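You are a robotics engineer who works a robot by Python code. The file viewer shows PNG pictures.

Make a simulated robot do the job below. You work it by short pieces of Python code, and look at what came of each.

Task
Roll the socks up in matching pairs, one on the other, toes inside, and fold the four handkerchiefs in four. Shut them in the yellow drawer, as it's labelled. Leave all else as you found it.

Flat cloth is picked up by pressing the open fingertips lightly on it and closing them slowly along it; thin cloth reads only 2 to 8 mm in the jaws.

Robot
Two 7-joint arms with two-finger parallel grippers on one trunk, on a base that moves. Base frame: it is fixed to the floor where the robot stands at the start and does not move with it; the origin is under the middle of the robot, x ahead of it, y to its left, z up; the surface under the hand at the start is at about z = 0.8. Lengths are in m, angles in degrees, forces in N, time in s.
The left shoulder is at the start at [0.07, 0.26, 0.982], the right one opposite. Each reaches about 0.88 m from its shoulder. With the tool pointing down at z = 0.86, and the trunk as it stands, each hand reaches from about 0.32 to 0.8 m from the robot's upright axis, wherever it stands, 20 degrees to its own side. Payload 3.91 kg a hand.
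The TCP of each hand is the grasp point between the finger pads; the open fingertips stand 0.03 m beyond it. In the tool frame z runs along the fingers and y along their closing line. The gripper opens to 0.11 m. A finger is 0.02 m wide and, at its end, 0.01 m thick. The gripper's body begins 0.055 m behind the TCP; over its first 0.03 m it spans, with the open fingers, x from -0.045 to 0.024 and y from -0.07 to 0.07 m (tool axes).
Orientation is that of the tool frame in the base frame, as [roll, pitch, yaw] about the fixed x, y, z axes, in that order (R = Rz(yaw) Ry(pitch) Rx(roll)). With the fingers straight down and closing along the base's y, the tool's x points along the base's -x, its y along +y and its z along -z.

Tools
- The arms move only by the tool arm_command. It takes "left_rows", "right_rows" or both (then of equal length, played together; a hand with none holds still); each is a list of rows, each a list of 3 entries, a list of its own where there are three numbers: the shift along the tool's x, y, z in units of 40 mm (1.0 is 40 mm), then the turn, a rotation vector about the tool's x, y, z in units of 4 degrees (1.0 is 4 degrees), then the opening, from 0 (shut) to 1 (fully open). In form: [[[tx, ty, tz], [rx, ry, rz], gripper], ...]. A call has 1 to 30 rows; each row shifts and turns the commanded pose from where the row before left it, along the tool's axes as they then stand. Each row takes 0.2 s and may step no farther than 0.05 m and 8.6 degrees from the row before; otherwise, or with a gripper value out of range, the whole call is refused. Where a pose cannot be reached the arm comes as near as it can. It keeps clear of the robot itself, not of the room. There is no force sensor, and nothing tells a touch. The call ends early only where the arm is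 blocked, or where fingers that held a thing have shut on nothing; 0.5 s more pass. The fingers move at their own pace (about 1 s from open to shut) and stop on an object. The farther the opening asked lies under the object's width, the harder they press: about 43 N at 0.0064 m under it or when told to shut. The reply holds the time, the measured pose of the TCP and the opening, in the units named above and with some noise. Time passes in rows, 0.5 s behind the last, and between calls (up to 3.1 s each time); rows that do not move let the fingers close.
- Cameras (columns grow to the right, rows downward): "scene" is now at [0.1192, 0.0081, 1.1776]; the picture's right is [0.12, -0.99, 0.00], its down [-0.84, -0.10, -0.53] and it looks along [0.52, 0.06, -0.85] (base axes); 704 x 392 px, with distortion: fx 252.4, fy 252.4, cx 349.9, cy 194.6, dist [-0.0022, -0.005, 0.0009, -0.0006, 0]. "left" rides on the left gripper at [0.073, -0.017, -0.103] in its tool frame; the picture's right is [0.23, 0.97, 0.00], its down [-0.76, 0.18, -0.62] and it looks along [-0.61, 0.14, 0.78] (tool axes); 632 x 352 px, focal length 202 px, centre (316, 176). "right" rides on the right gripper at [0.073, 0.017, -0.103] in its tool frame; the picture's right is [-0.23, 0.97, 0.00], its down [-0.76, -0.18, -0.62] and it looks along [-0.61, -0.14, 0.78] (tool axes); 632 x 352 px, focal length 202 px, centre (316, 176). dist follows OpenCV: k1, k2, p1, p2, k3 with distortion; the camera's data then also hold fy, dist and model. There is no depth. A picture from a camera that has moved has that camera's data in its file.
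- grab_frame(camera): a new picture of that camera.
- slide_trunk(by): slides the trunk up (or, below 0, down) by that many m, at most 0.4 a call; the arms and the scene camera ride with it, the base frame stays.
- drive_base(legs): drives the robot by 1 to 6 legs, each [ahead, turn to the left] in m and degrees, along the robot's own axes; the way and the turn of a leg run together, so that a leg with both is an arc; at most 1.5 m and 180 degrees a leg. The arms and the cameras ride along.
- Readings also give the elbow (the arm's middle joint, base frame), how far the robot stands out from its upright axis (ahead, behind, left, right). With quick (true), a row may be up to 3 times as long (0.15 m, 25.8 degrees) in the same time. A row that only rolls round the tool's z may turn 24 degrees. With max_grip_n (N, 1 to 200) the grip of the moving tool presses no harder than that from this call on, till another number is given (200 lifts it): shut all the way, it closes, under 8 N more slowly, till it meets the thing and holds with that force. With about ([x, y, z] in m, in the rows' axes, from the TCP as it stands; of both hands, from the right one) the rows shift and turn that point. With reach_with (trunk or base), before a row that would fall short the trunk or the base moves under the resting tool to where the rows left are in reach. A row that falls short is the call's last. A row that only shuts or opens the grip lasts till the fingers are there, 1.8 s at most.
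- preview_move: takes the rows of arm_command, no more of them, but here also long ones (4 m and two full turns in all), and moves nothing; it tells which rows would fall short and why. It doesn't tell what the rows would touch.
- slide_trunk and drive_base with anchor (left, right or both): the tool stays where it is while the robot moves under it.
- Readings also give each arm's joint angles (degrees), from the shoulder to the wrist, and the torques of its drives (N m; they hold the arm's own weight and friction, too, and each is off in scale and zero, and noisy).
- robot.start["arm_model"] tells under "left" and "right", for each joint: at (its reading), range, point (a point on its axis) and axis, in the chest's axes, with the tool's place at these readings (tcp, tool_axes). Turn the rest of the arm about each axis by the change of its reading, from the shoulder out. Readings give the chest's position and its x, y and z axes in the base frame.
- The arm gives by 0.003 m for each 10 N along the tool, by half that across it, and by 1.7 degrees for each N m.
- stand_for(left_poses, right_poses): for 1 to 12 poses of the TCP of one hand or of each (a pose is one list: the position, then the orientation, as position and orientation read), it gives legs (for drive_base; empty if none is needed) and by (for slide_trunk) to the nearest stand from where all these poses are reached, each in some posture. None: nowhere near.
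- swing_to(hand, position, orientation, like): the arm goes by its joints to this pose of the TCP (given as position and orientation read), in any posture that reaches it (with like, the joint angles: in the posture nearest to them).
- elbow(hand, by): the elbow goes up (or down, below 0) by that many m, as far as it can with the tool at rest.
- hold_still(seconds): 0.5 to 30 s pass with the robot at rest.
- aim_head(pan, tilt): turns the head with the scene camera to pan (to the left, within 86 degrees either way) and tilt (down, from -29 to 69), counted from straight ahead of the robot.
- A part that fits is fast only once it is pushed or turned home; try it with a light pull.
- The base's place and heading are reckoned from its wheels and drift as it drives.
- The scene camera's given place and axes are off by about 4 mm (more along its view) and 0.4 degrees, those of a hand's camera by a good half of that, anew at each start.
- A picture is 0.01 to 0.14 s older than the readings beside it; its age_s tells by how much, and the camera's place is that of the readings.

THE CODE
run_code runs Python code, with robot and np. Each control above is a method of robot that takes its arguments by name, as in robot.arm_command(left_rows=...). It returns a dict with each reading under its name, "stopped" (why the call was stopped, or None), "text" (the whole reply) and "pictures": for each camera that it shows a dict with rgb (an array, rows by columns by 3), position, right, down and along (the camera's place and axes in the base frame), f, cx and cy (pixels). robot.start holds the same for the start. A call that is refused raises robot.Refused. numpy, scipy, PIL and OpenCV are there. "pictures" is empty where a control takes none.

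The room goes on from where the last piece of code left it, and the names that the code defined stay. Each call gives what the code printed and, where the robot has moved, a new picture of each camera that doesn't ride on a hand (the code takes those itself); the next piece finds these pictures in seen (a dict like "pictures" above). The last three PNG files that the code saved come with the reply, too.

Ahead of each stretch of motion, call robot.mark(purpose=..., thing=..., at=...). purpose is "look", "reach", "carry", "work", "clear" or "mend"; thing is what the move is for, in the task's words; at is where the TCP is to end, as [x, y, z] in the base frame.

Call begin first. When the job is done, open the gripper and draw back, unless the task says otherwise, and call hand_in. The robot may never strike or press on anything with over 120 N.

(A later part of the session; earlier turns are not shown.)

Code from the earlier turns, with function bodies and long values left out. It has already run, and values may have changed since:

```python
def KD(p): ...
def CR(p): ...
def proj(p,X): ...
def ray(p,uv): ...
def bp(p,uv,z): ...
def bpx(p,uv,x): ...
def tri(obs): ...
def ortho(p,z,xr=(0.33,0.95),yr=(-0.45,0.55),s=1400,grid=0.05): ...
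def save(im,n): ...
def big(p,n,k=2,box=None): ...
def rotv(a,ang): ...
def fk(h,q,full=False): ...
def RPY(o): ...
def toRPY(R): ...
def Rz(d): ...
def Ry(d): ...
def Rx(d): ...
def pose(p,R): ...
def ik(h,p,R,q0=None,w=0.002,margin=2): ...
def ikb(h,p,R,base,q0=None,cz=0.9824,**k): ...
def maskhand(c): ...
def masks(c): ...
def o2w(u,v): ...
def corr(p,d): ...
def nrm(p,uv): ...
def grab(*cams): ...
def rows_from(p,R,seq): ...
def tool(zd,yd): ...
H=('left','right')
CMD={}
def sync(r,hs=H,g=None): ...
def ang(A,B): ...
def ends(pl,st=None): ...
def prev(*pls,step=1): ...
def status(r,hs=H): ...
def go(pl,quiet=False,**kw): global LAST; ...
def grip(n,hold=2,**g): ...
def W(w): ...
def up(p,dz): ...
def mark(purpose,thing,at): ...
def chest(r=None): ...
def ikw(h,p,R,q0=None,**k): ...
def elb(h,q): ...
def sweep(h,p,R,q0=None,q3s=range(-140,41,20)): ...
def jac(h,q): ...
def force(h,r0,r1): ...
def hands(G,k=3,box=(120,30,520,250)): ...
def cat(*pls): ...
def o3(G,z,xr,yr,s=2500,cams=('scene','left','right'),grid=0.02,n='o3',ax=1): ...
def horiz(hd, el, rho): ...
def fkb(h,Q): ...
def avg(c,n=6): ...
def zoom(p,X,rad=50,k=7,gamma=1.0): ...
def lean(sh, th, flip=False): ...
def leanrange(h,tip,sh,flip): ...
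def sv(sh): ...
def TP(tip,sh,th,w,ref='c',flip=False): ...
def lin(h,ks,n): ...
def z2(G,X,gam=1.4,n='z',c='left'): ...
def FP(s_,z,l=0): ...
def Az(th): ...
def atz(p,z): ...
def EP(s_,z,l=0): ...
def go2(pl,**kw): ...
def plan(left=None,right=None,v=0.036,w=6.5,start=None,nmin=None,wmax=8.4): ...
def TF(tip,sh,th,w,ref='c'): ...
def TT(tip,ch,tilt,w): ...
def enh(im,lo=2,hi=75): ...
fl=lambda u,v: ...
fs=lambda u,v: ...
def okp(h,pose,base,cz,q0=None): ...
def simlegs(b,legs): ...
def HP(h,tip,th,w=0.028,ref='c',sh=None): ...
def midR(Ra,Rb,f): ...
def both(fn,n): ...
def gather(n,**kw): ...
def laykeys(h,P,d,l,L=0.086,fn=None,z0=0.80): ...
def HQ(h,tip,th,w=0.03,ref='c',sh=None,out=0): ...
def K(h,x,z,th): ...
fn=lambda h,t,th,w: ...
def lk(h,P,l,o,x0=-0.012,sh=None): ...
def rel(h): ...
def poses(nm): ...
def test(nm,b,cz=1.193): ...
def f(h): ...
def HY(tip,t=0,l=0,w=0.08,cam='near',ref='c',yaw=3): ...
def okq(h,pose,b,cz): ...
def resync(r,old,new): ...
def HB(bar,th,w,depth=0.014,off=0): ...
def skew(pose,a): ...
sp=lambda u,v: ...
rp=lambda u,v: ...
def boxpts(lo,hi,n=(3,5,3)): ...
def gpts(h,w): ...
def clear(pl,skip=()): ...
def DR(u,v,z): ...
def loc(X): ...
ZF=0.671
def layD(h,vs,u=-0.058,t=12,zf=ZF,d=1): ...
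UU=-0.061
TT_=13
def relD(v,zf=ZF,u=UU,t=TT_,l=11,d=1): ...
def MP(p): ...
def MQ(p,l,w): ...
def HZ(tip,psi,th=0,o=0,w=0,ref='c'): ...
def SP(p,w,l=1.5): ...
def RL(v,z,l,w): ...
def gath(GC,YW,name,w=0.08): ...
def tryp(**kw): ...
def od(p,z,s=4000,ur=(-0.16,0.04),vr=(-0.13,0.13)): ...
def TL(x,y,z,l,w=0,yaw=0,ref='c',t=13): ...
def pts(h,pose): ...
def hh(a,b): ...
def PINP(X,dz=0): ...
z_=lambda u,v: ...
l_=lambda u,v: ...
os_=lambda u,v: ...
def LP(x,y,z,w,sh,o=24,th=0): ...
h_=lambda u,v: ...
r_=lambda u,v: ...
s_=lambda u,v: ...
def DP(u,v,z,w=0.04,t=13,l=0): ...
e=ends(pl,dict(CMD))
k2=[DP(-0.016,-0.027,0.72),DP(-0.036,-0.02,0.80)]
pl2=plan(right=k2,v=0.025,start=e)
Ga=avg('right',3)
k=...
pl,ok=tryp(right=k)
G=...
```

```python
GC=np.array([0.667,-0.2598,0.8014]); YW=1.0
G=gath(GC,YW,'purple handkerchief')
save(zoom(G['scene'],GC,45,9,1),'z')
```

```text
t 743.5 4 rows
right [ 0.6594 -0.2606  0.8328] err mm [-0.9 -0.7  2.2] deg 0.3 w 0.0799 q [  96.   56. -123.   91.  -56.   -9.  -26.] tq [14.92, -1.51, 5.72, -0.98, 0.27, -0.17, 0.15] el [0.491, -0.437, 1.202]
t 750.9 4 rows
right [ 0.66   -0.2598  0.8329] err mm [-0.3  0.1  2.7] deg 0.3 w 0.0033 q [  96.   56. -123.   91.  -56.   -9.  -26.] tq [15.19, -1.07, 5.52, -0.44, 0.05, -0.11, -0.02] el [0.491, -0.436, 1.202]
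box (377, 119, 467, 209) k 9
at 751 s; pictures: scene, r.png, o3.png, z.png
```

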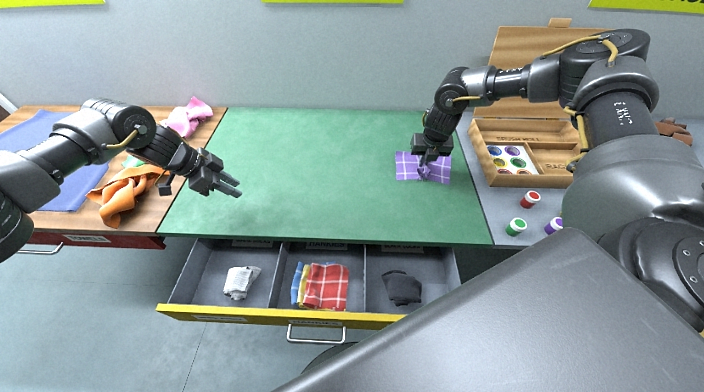

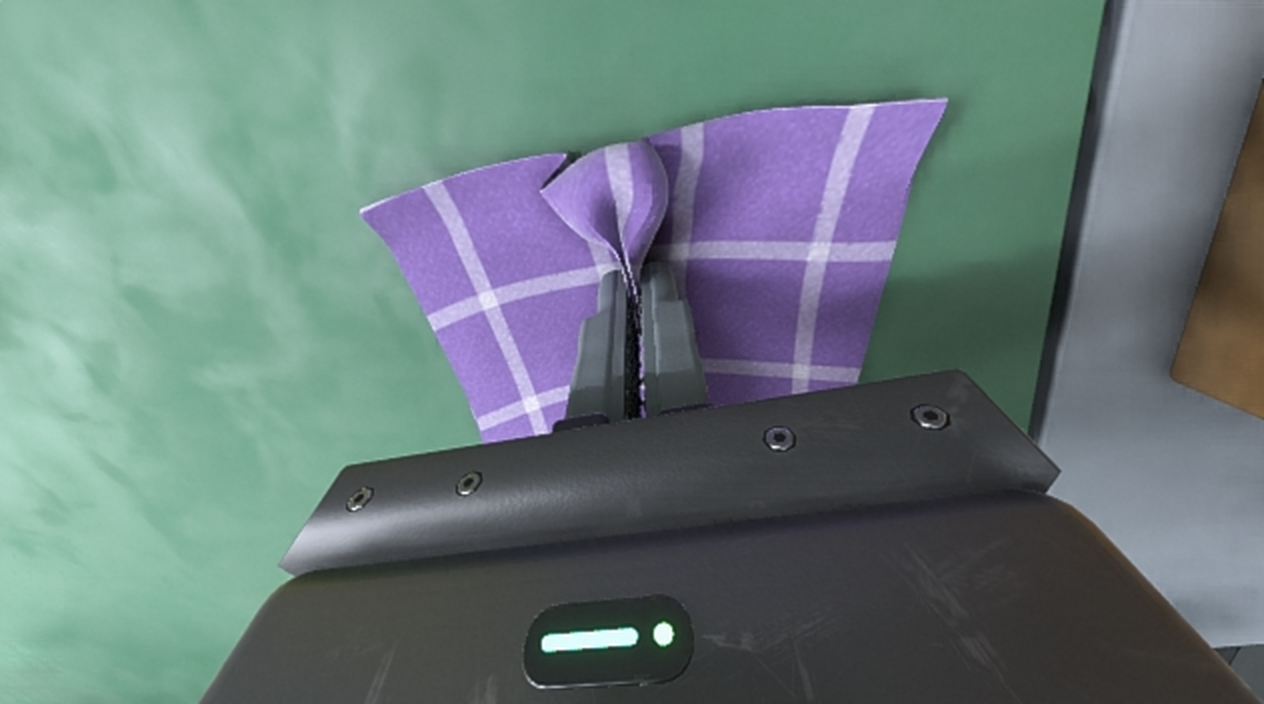

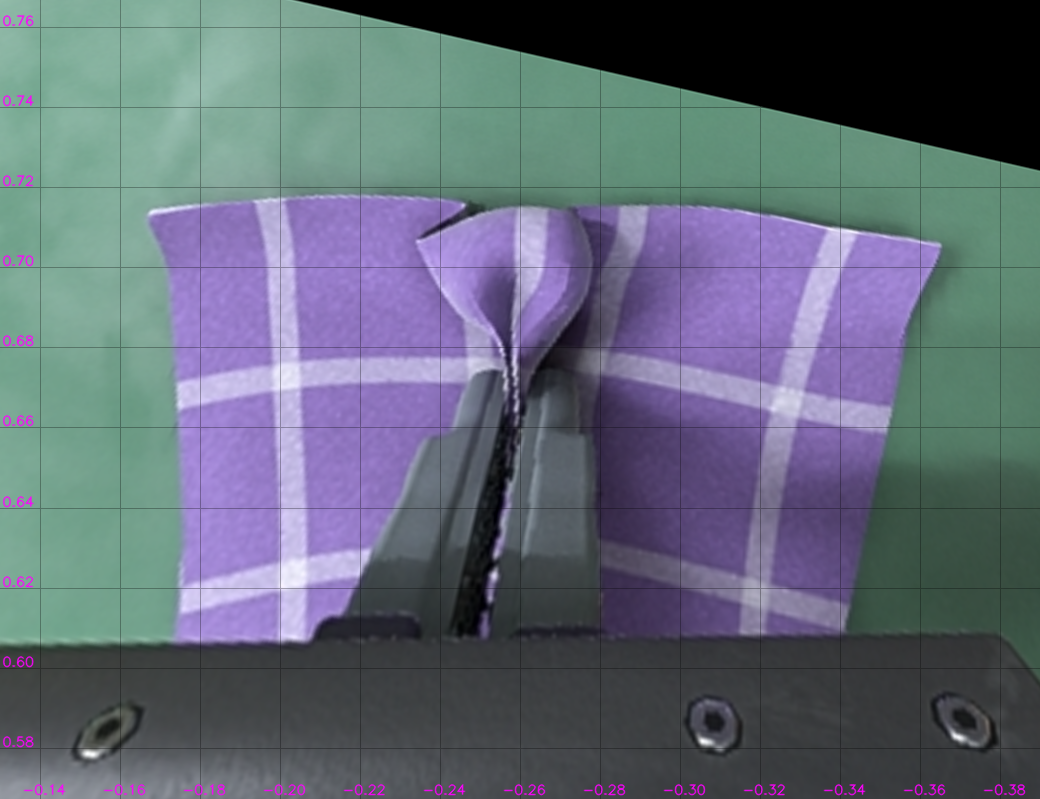

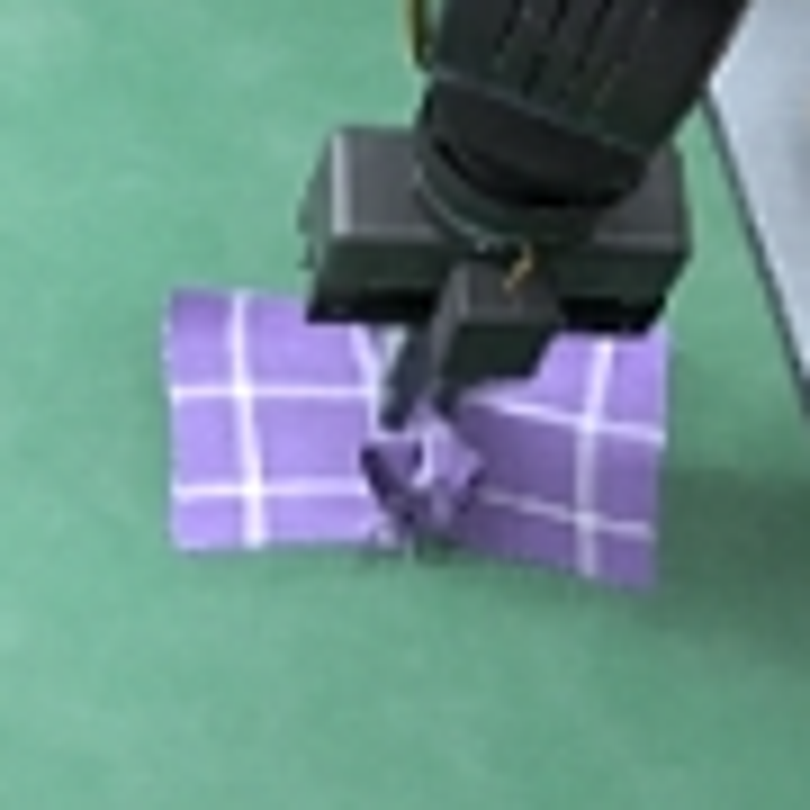

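```python
UP=-0.056
k=[HY(up(GC,0.05),13,0,0,'away',yaw=YW),HY(up(GC,0.112)+[-0.006,0.005,0],13,0,0,'away',yaw=YW),HY([0.56,-0.165,0.924],13,0,0,'away',yaw=2),HY([0.40,-0.035,0.922],13,0,0,'away',yaw=3),HY(DR(UP,0.0,0.915),TT_,0,0,'away',yaw=3.4)]
pl,ok=tryp(right=k,v=0.03,nmin=[3,3,4,5,4]); clear(pl)
if ok:
    mark('carry','purple handkerchief',pl['right'][-1][0]); go(pl)
    G={c:avg(c,6) for c in ['right','scene','left']}
    big(G['right'],'r',3,(150,10,450,230))
    save(zoom(G['scene'],DR(UU-0.02,0,0.83),32,14,0.7),'z'); big(G['left'],'l',2)
```

```text
23 rows: every row is in reach
[(0.009, 0, 'right/fing/table')]
t 755.9 23 rows
right [0.2851 0.0258 0.9431] err mm [ 0.4  0.6 -1.1] deg 0.6 w 0.0033 q [ 114.   -6. -114.  131.  -67.   -2.   71.] tq [15.66, 3.63, 5.45, -0.72, -0.34, -0.08, -0.02] el [0.397, -0.0609, 1.337]
box (282, 241, 346, 305) k 14
at 757 s; pictures: scene, r.png, z.png, l.png
```

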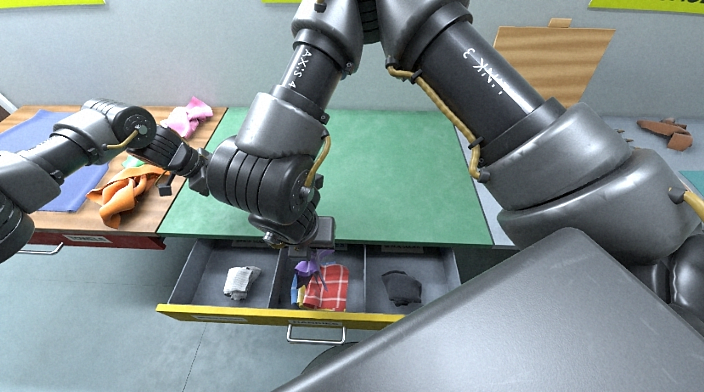

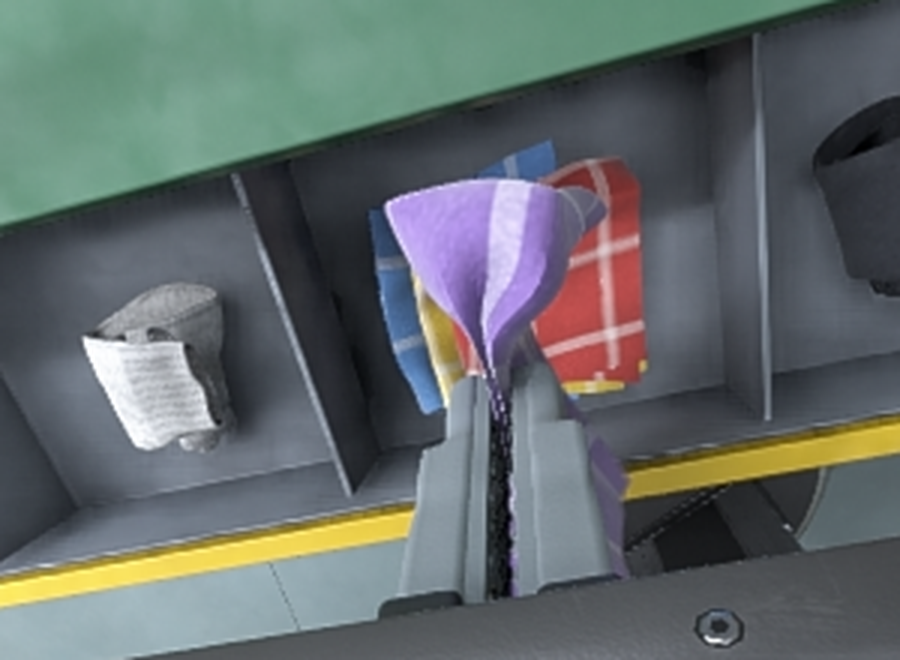

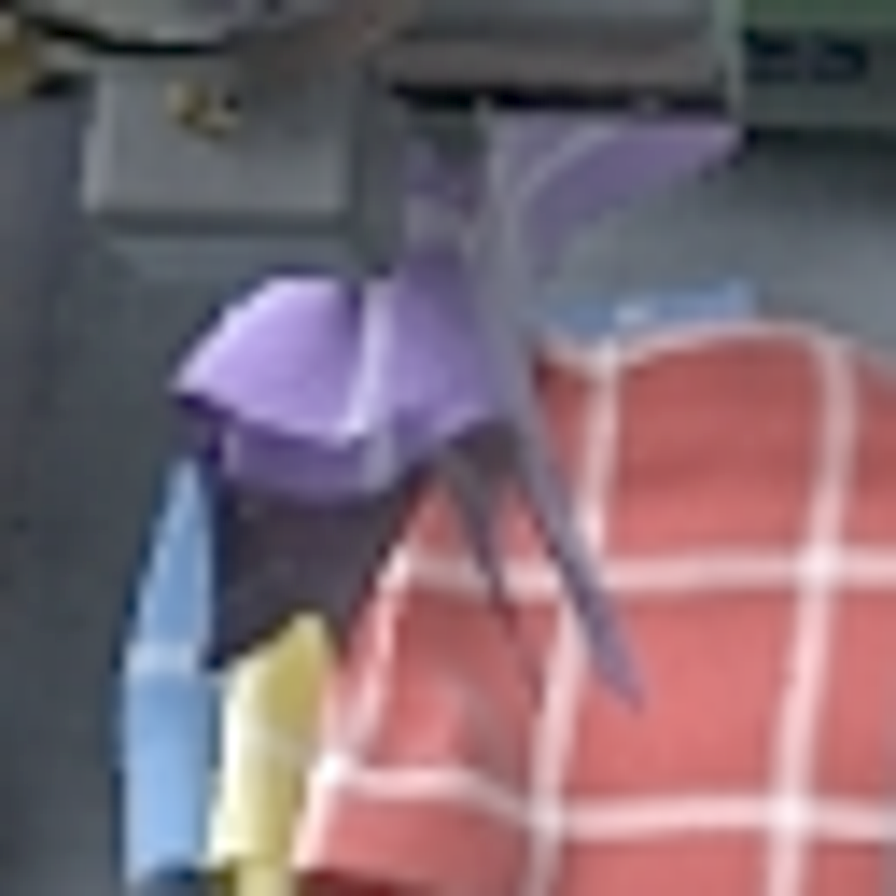

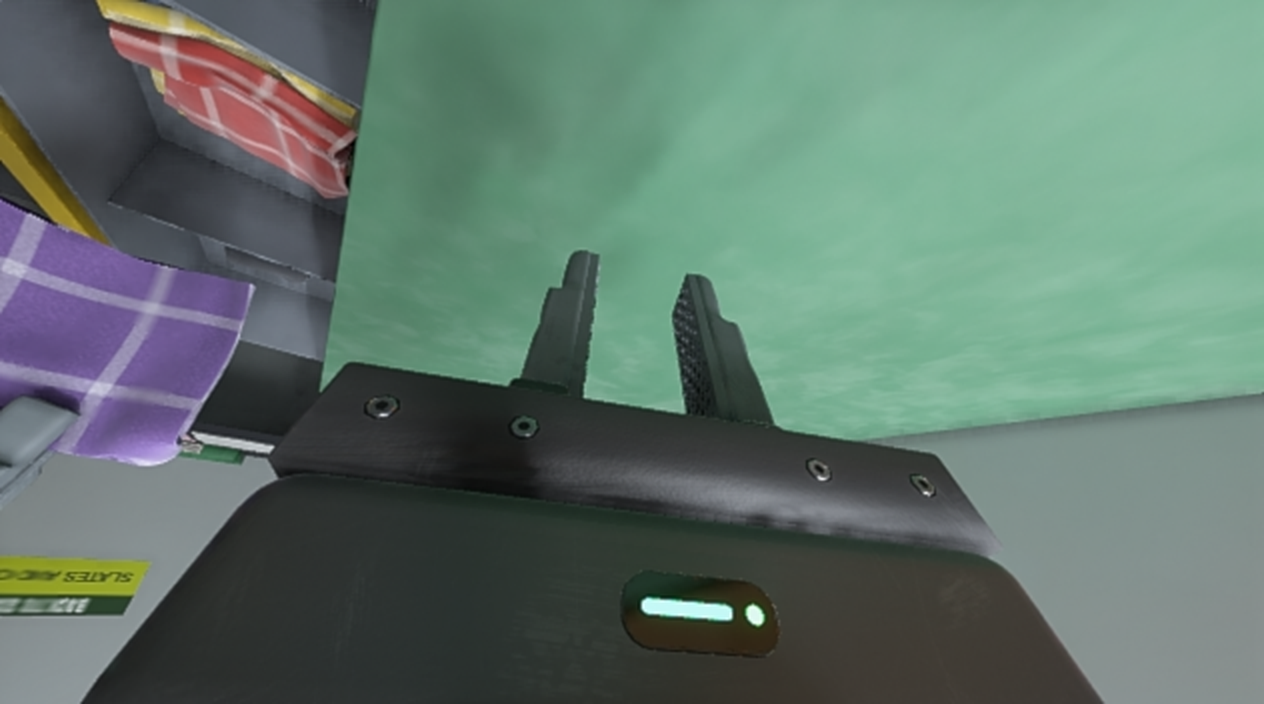

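```python
k=layD('right',[(-0.02,0.222,1),(-0.052,0.165,2),(-0.068,0.135,6),(-0.088,0.116,14),(-0.091,0.099,23),(-0.085,0.085,28),(-0.065,0.080,29),(-0.04,0.076,28),(-0.017,0.066,25),(0.0,0.052,20),(0.011,0.037,15)],UP,TT_)
pl,ok=tryp(right=k,v=0.02,w=5); clear(pl); print(min(hh(CMD['left'],r) for r in pl['right']))
if ok:
    mark('carry','purple handkerchief',pl['right'][-1][0]); go(pl)
    G={c:avg(c,6) for c in ['right','scene','left']}
    big(G['right'],'r',5,(240,10,450,220))
    big(G['left'],'l',6,(20,0,220,150))
    big(G['scene'],'s',14,(290,252,365,318))
```

```text
18 rows: every row is in reach
[(0.026, 17, 'right/body/front'), (0.029, 17, 'right/body/divL')]
0.167
t 761.0 18 rows
right [0.2836 0.0444 0.7356] err mm [ 0.   0.6 -0.6] deg 0.5 w 0.0033 q [  82.  -17. -130.   94.  -73.   -7.   50.] tq [16.8, -2.09, 4.71, -0.15, -0.59, 0.05, -0.01] el [0.367, -0.004, 1.129]
at 761 s; pictures: scene, r.png, l.png, s.png
```

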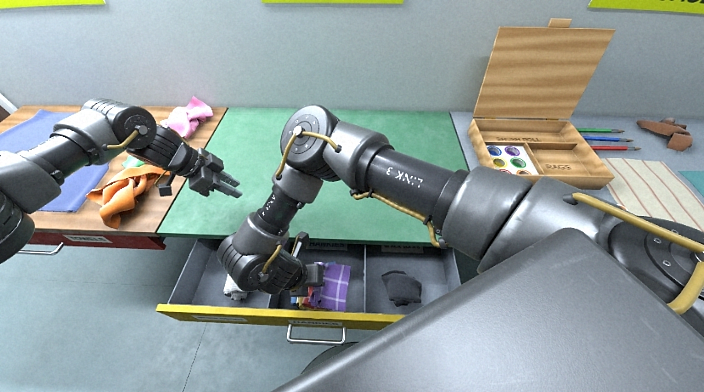

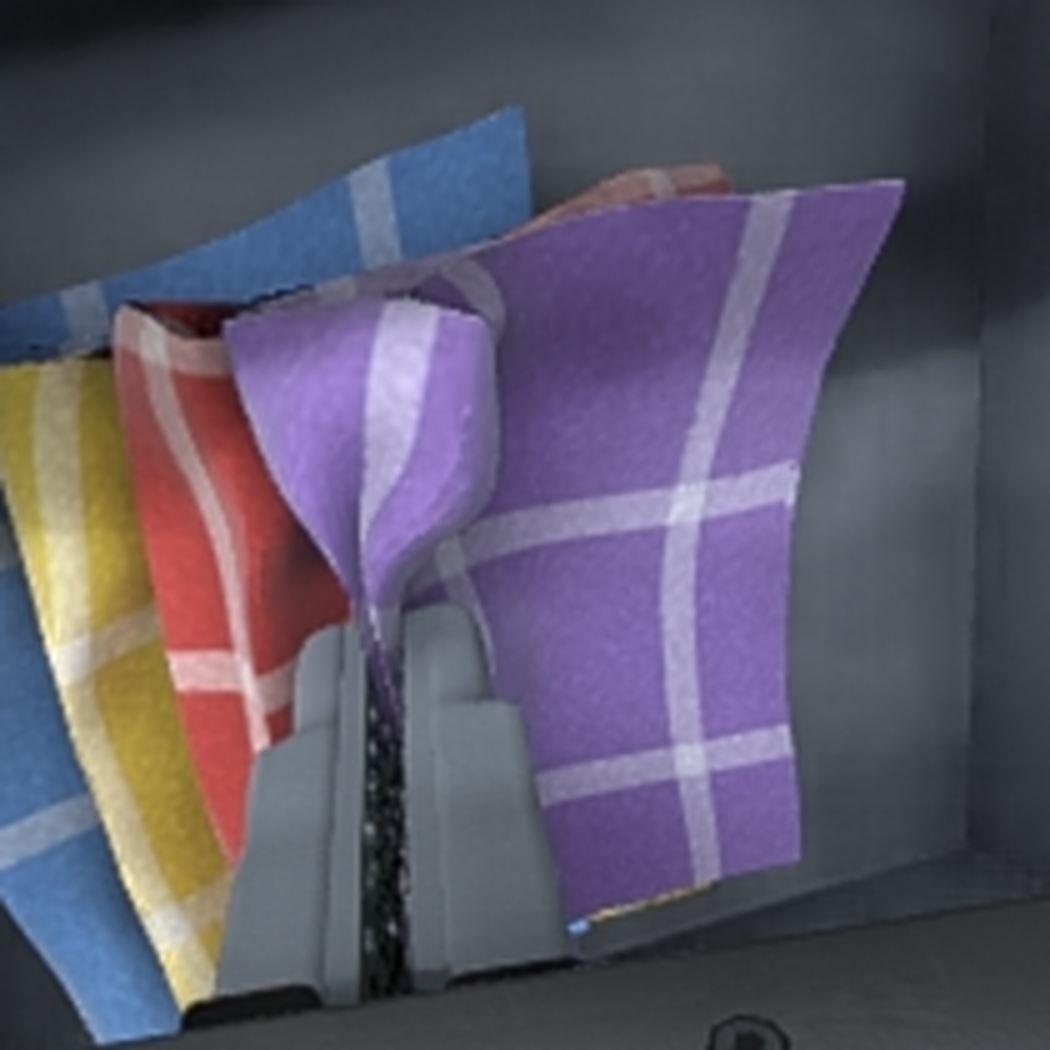

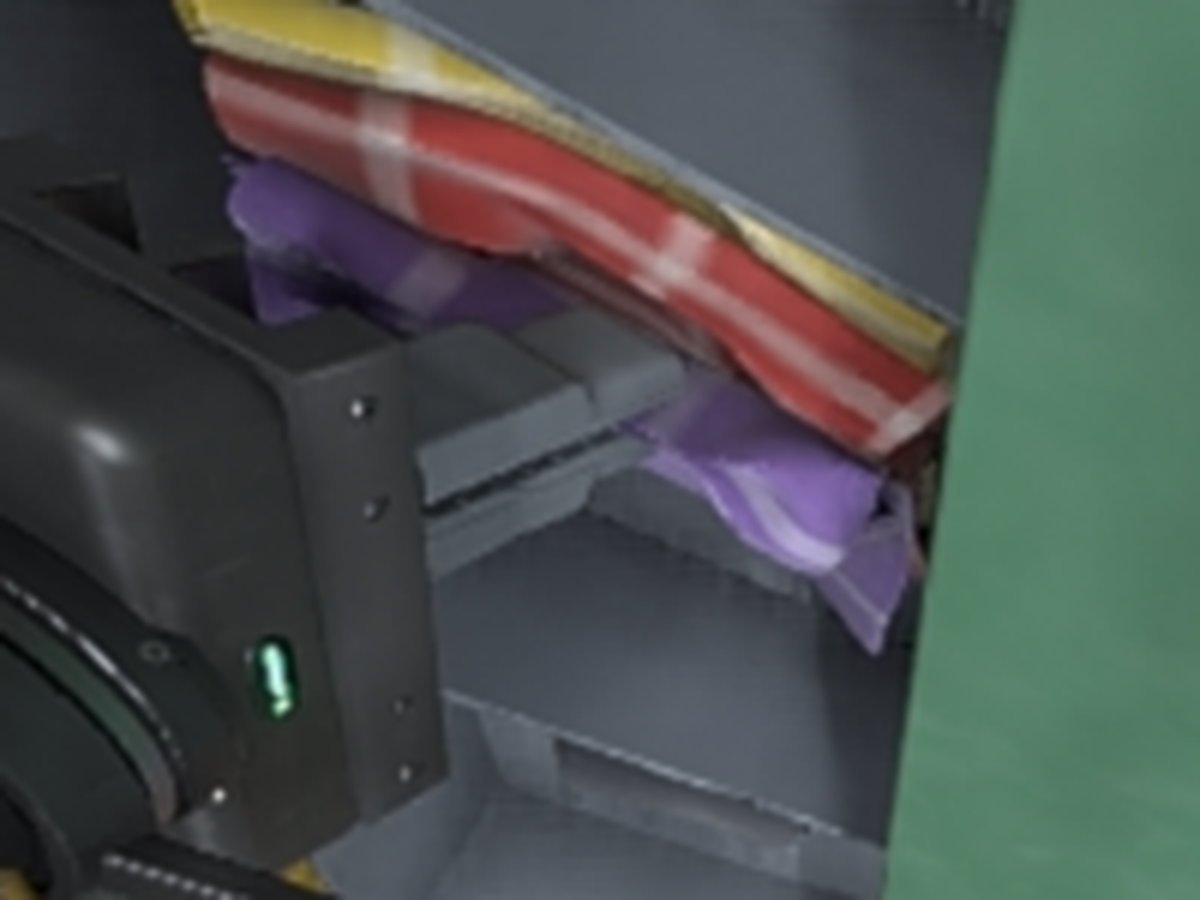

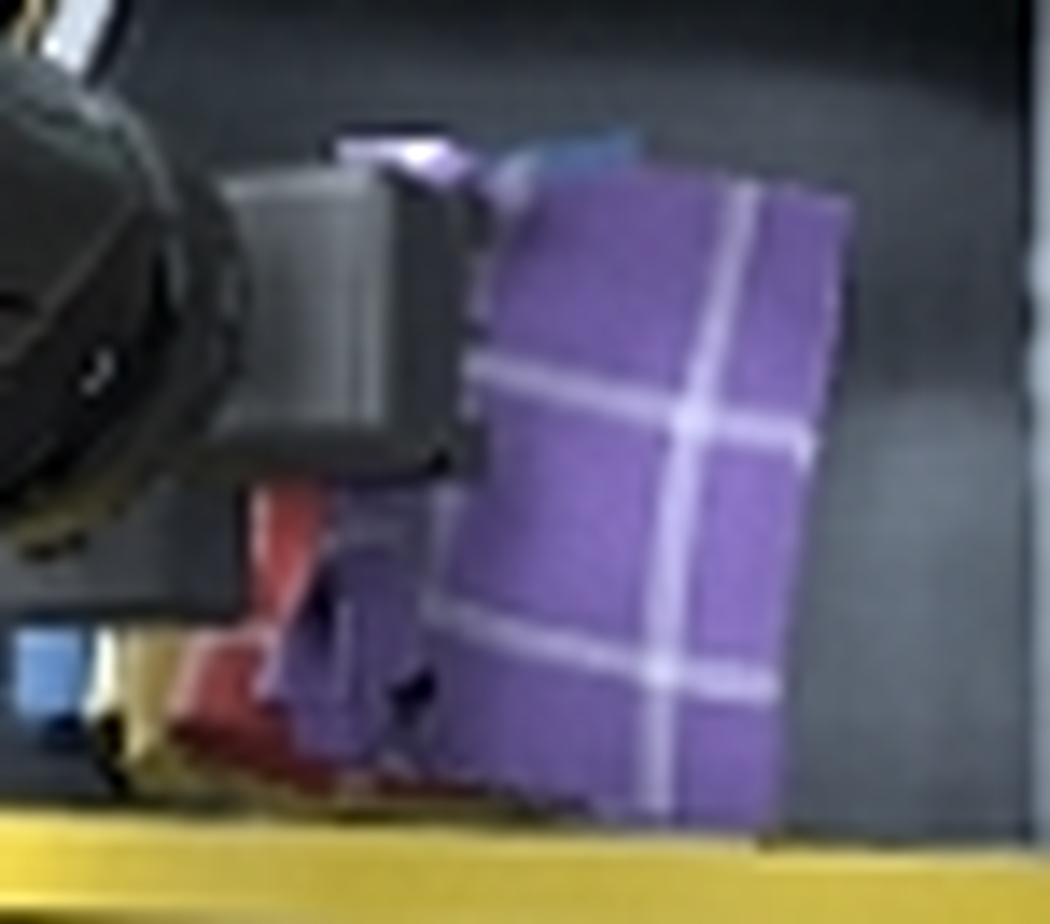

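```python
r_=lambda u,v: np.array([240+u/5-.4,10+v/5-.4]); s_=lambda u,v: np.array([290+u/14-.46,252+v/14-.46])
for n,a,b in [('far corner',(904,182),(850,203)),('far stripe',(775,195),(745,188)),('cross far',(686,501),(692,418)),('stripe end',(795,482),(815,440)),('cross near',(688,758),(662,675)),('near stripe end',(792,740),(778,690))]:
    X,e=tri([(G['right'],r_(*a)),(G['scene'],s_(*b))]); print(n,loc(X),np.round(e,1))
print(loc(bp(G['right'],r_(799,858),0.68)))
```

```text
far corner [-0.009 -0.079  0.701] [0.5 0.1]
far stripe [-0.007 -0.057  0.703] [0. 0.]
cross far [-0.048 -0.048  0.686] [0.4 0.1]
stripe end [-0.051 -0.072  0.68 ] [0.6 0.2]
cross near [-0.097 -0.045  0.682] [0.5 0.2]
near stripe end [-0.099 -0.067  0.682] [0. 0.]
[-0.127 -0.068  0.68 ]
at 761 s; pictures: none, as the robot has not moved
```

```python
def RLp(v,z,l,w): return HY(DR(UP,v,ZF+z),TT_,l,w,'away','R',3.4)
k=[RLp(0.010,0.043,7,0.018),RLp(0.021,0.049,2,0.026),RLp(0.040,0.053,0,0.028),RLp(0.045,0.085,0,0.028),RLp(0.03,0.15,0,0.04)]
pl=plan(right=k,v=0.02,w=5,nmin=[3,2,2,2,3]); t=prev(pl); clear(pl)
if 'short' not in t:
    mark('clear','purple handkerchief',pl['right'][-1][0]); go(pl)
    G={c:avg(c,6) for c in ['right','scene','left']}
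    big(G['right'],'r',5,(240,40,440,220))
    big(G['left'],'l',6,(20,0,220,150))
    big(G['scene'],'s',14,(290,252,360,318))
```

```text
13 rows: every row is in reach
[(0.026, 0, 'right/body/front')]
t 764.0 13 rows
right [0.2823 0.0753 0.8501] err mm [ 0.6  0.2 -0.1] deg 0.1 w 0.0403 q [  98.  -11. -117.  114.  -72.  -11.   62.] tq [16.6, 0.7, 5.93, -0.7, -0.46, -0.02, -0.05] el [0.399, -0.026, 1.227]
at 764 s; pictures: scene, r.png, l.png, s.png
```

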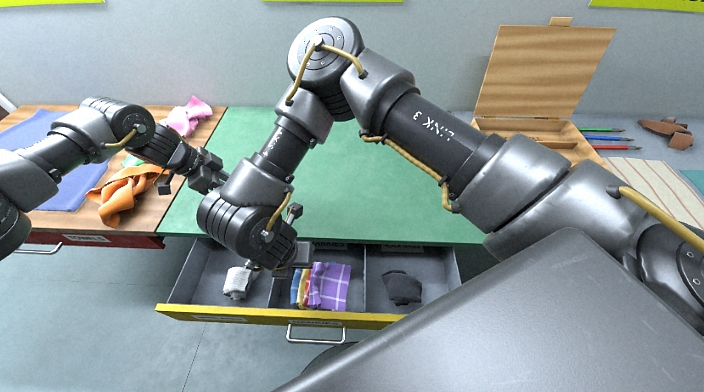

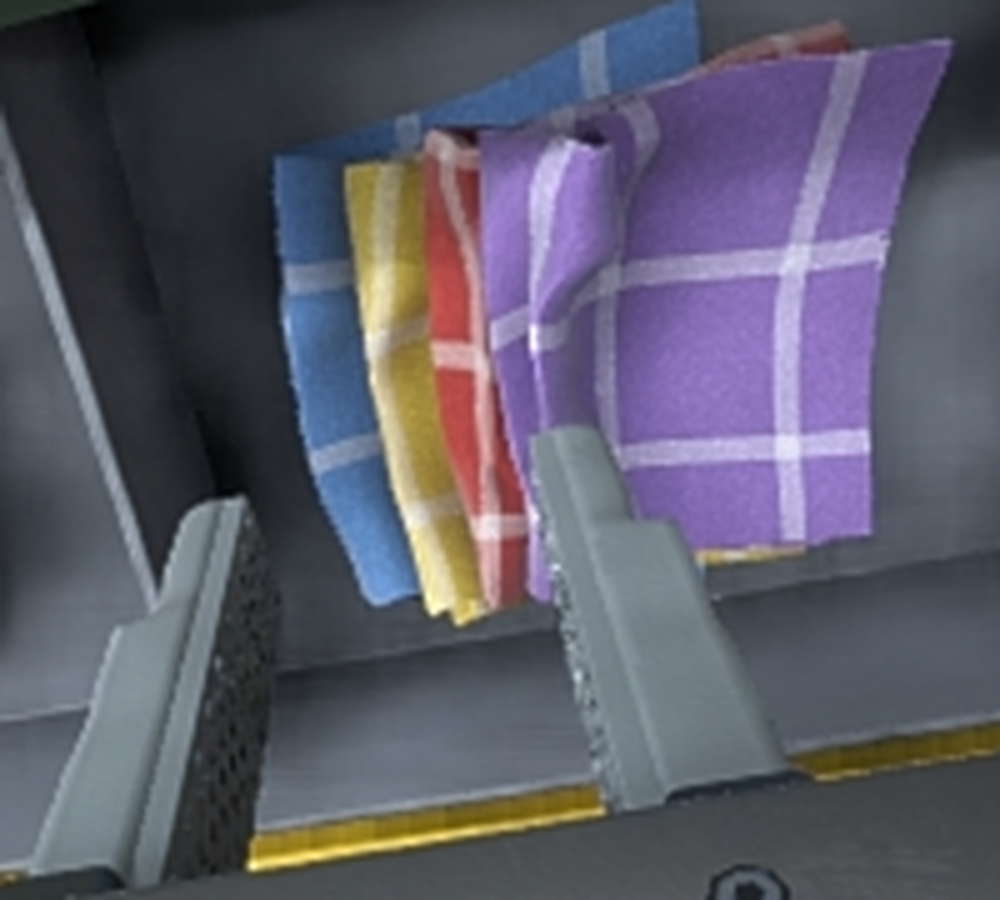

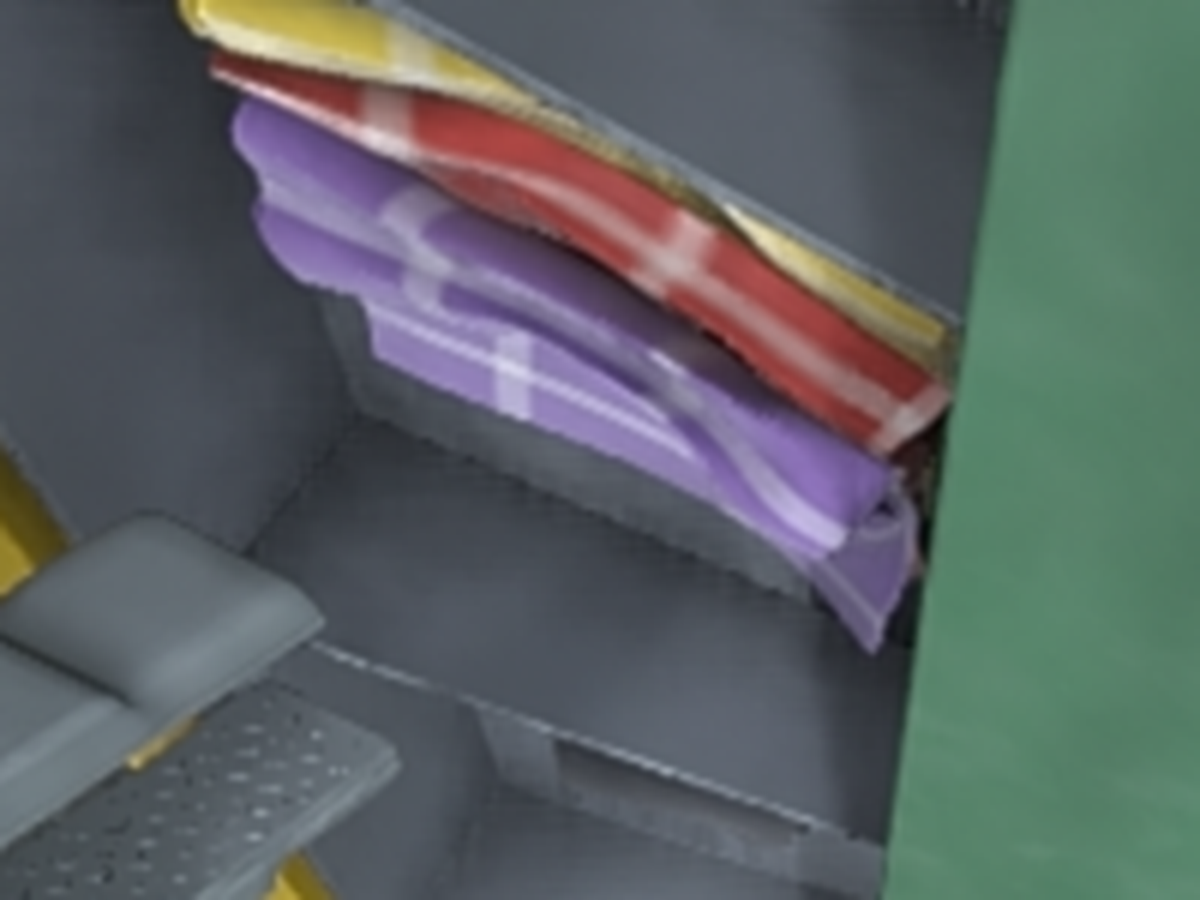

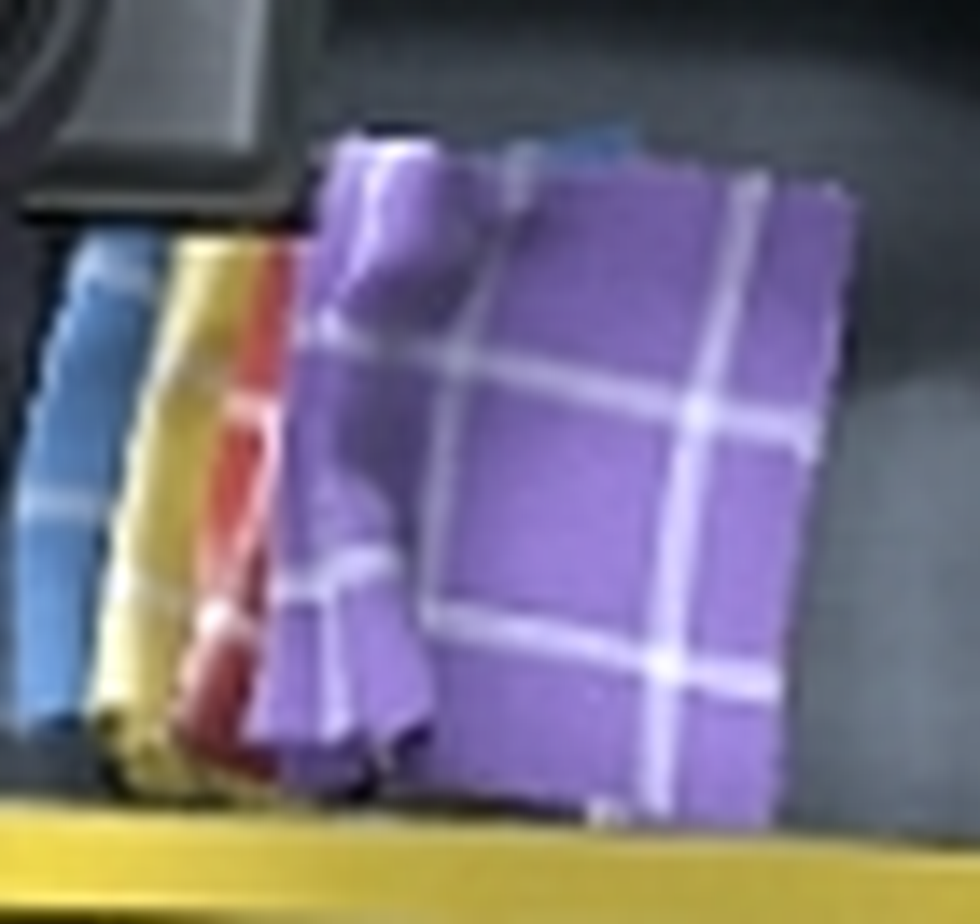

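```python
r_=lambda u,v: np.array([240+u/5-.4,40+v/5-.4]); s_=lambda u,v: np.array([290+u/14-.46,252+v/14-.46]); l_=lambda u,v: np.array([20+u/6-.42,v/6-.42])
for n,o in {'ridge mid':[('right',r_(537,340)),('scene',s_(322,322)),('left',l_(668,370))],'ridge far':[('right',r_(560,142)),('scene',s_(385,150)),('left',l_(835,540))],'ridge near x':[('scene',s_(325,580)),('left',l_(410,238))],'ridge near end':[('scene',s_(340,735)),('left',l_(262,185))],'foot':[('right',r_(612,277)),('scene',s_(457,360))],'red near':[('right',r_(487,526)),('scene',s_(215,615)),('left',l_(390,140))]}.items():
    X,e=tri([(G[c],uv) for c,uv in o]); print(n,loc(X),np.round(e,1))
big(G['scene'],'s',8,(250,295,400,360))
B=(-0.0563,-0.1135,30.6)
for h in H:
  for v in (-0.04,0.04):
    for u,t in [(-0.222,-10),(-0.222,0),(-0.222,10),(-0.12,10),(-0.12,20),(-0.015,25),(-0.015,35)]:
        for yw in (3.4,):
            P=HY(DR(u,v,0.672),t,0,0.03,'away',yaw=yw); q=okq(h,P,B,1.195)
            print(h,v,u,t,None if q is None else np.round(q))
```

```text
ridge mid [-0.046  0.021  0.714] [4.4 1.3 2.2]
ridge far [-0.01   0.01   0.727] [2.2 1.5 3. ]
ridge near x [-0.09   0.018  0.708] [0.  0.1]
ridge near end [-0.115  0.012  0.706] [0.6 2.1]
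foot [-0.042 -0.002  0.696] [1.2 0.5]
red near [-0.094  0.038  0.702] [1.2 0.6 3.5]
left -0.04 -0.222 -10 [  71.  -19. -127.  105.  -63.  -15.    6.]
left -0.04 -0.222 0 [  69.  -20. -128.  111.  -68.  -29.   14.]
left -0.04 -0.222 10 [  62.  -20. -128.  114.  -81.  -44.   24.]
left -0.04 -0.12 10 [  73.  -19. -127.  101.  -63.  -32.    3.]
left -0.04 -0.12 20 [  69.  -20. -129.  104.  -68.  -46.   10.]
left -0.04 -0.015 25 [  72.  -18. -126.   89.  -55.  -42.  -11.]
left -0.04 -0.015 35 [  67.  -15. -126.   92.  -53.  -58.  -14.]
left 0.04 -0.222 -10 [  73.   -7. -128.  111.  -61.  -18.   -0.]
left 0.04 -0.222 0 [  72.   -8. -130.  118.  -64.  -33.    7.]
left 0.04 -0.222 10 [  69.  -10. -134.  122.  -70.  -48.   18.]
left 0.04 -0.12 10 [  76.   -8. -129.  108.  -57.  -34.   -4.]
left 0.04 -0.12 20 [  73.   -8. -132.  112.  -59.  -49.    1.]
left 0.04 -0.015 25 [  73.   -6. -126.   97.  -48.  -44.  -20.]
left 0.04 -0.015 35 [  71.   -4. -130.  100.  -40.  -58.  -25.]
right -0.04 -0.222 -10 [  67.   -5. -123.  115.  -62.  -28.   53.]
right -0.04 -0.222 0 [  67.  -14. -127.  116.  -71.  -33.   69.]
right -0.04 -0.222 10 None
right -0.04 -0.12 10 [  72.   -9. -129.  113.  -73.  -35.   64.]
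right -0.04 -0.12 20 [  71.  -20. -136.  112.  -81.  -36.   80.]
right -0.04 -0.015 25 [  74.   -7. -134.  106.  -78.  -41.   63.]
right -0.04 -0.015 35 [  33.   20.  -93.  110.    3. -105.  -67.]
right 0.04 -0.222 -10 [  68.  -12. -119.  101.  -62.  -19.   47.]
right 0.04 -0.222 0 [  68.  -19. -123.  101.  -69.  -25.   59.]
right 0.04 -0.222 10 None
right 0.04 -0.12 10 [  73.  -15. -125.   99.  -71.  -27.   54.]
right 0.04 -0.12 20 None
right 0.04 -0.015 25 [  75.  -14. -130.   92.  -74.  -33.   52.]
right 0.04 -0.015 35 [  32.    9.  -86.   97.    0. -103.  -71.]
at 764 s; pictures: s.png
```

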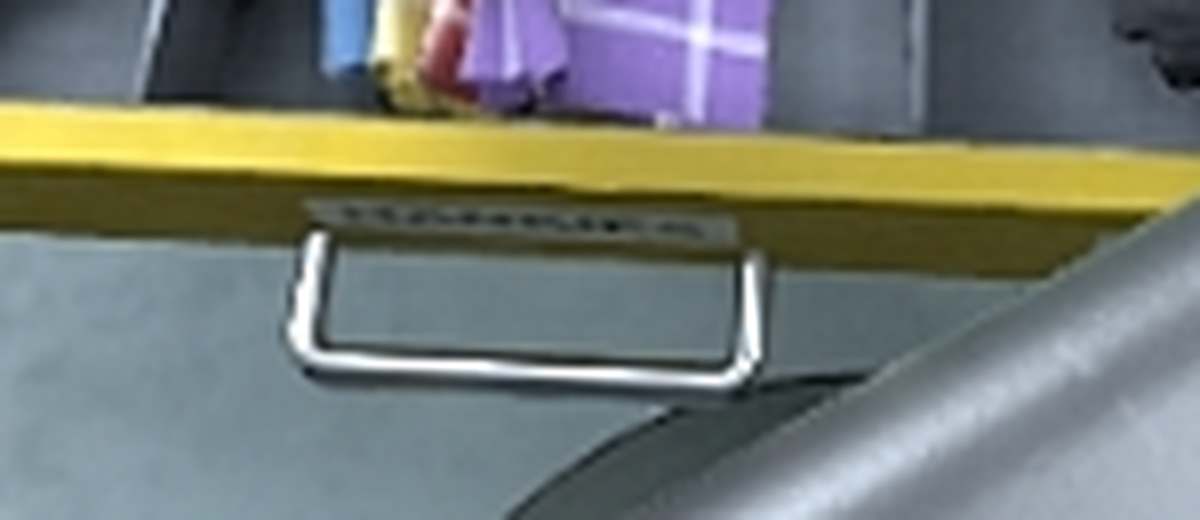

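```python
for a in [(305,352),(520,373),(745,385)]:
    print('bar',loc(bp(G['scene'],np.array([250+a[0]/8-.44,295+a[1]/8-.44]),0.683)))
k=[DP(-0.036,-0.012,0.755,0.006,l=10),DP(-0.027,-0.019,0.722,0,l=18),DP(-0.027,0.002,0.713,0,l=20),DP(-0.027,0.027,0.704,0,l=18)]
pl=plan(right=k,v=0.02,w=5,nmin=[3,2,3,3]); t=prev(pl); clear(pl)
e=ends(pl,dict(CMD))
k2=[DP(-0.03,0.036,0.735,0,l=12),DP(-0.075,0.025,0.815,0.02,t=8,l=3)]
pl2=plan(right=k2,v=0.025,start=e); t2=prev(pl,pl2); clear(pl2)
```

```text
bar [-0.193  0.071  0.683]
bar [-0.197  0.004  0.683]
bar [-0.198 -0.065  0.683]
14 rows: every row is in reach
[(0.015, 13, 'right/body/divL')]
21 rows: every row is in reach
[(0.029, 0, 'right/body/divL')]
at 764 s; pictures: scene
```

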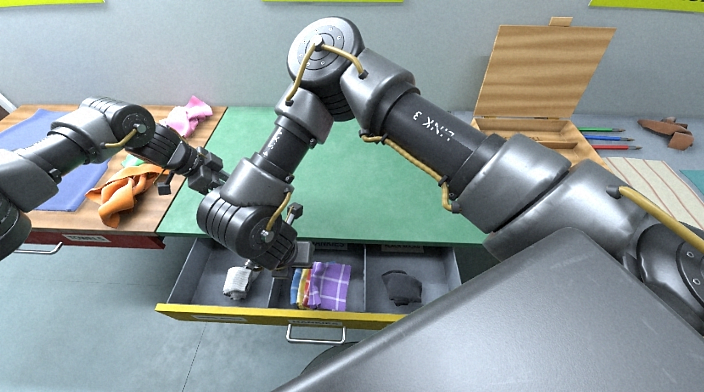

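```python
k=[DP(-0.036,-0.012,0.755,0.006,l=10),DP(-0.027,-0.019,0.722,0,l=17),DP(-0.027,0.002,0.713,0,l=17),DP(-0.027,0.027,0.704,0,l=12)]
pl=plan(right=k,v=0.02,w=5,nmin=[3,2,3,3]); clear(pl)
e=ends(pl,dict(CMD))
k2=[DP(-0.03,0.036,0.735,0,l=8),DP(-0.075,0.025,0.815,0.02,t=8,l=3)]
pl2=plan(right=k2,v=0.025,start=e); t2=prev(pl,pl2); clear(pl2)
if 'short' not in t2:
    mark('work','purple handkerchief',pl['right'][-1][0]); go(pl)
    mark('clear','purple handkerchief',pl2['right'][-1][0]); go(pl2)
    G={c:avg(c,6) for c in ['right','scene','left']}
    big(G['right'],'r',2)
    big(G['left'],'l',6,(20,0,220,150))
    save(od(G['right'],0.695),'o')
```

```text
[(0.024, 13, 'right/body/divL')]
21 rows: every row is in reach
[]
t 767.3 14 rows
right [0.312  0.0603 0.7316] err mm [ 0.4  0.3 -1. ] deg 0.3 w 0.0 q [  82.  -14. -129.   91.  -71.   -9.   44.] tq [17.0, -1.52, 5.58, -0.25, -0.68, -0.15, -0.06] el [0.383, -0.017, 1.129]
t 769.2 7 rows
right [0.267  0.0508 0.8439] err mm [ 0.3  0.  -0.8] deg 0.1 w 0.0201 q [  96.   -9. -117.  117.  -71.   -8.   61.] tq [16.76, 1.36, 6.25, 0.52, -0.32, 0.1, 0.04] el [0.409, -0.035, 1.219]
at 769 s; pictures: scene, r.png, l.png, o.png
```

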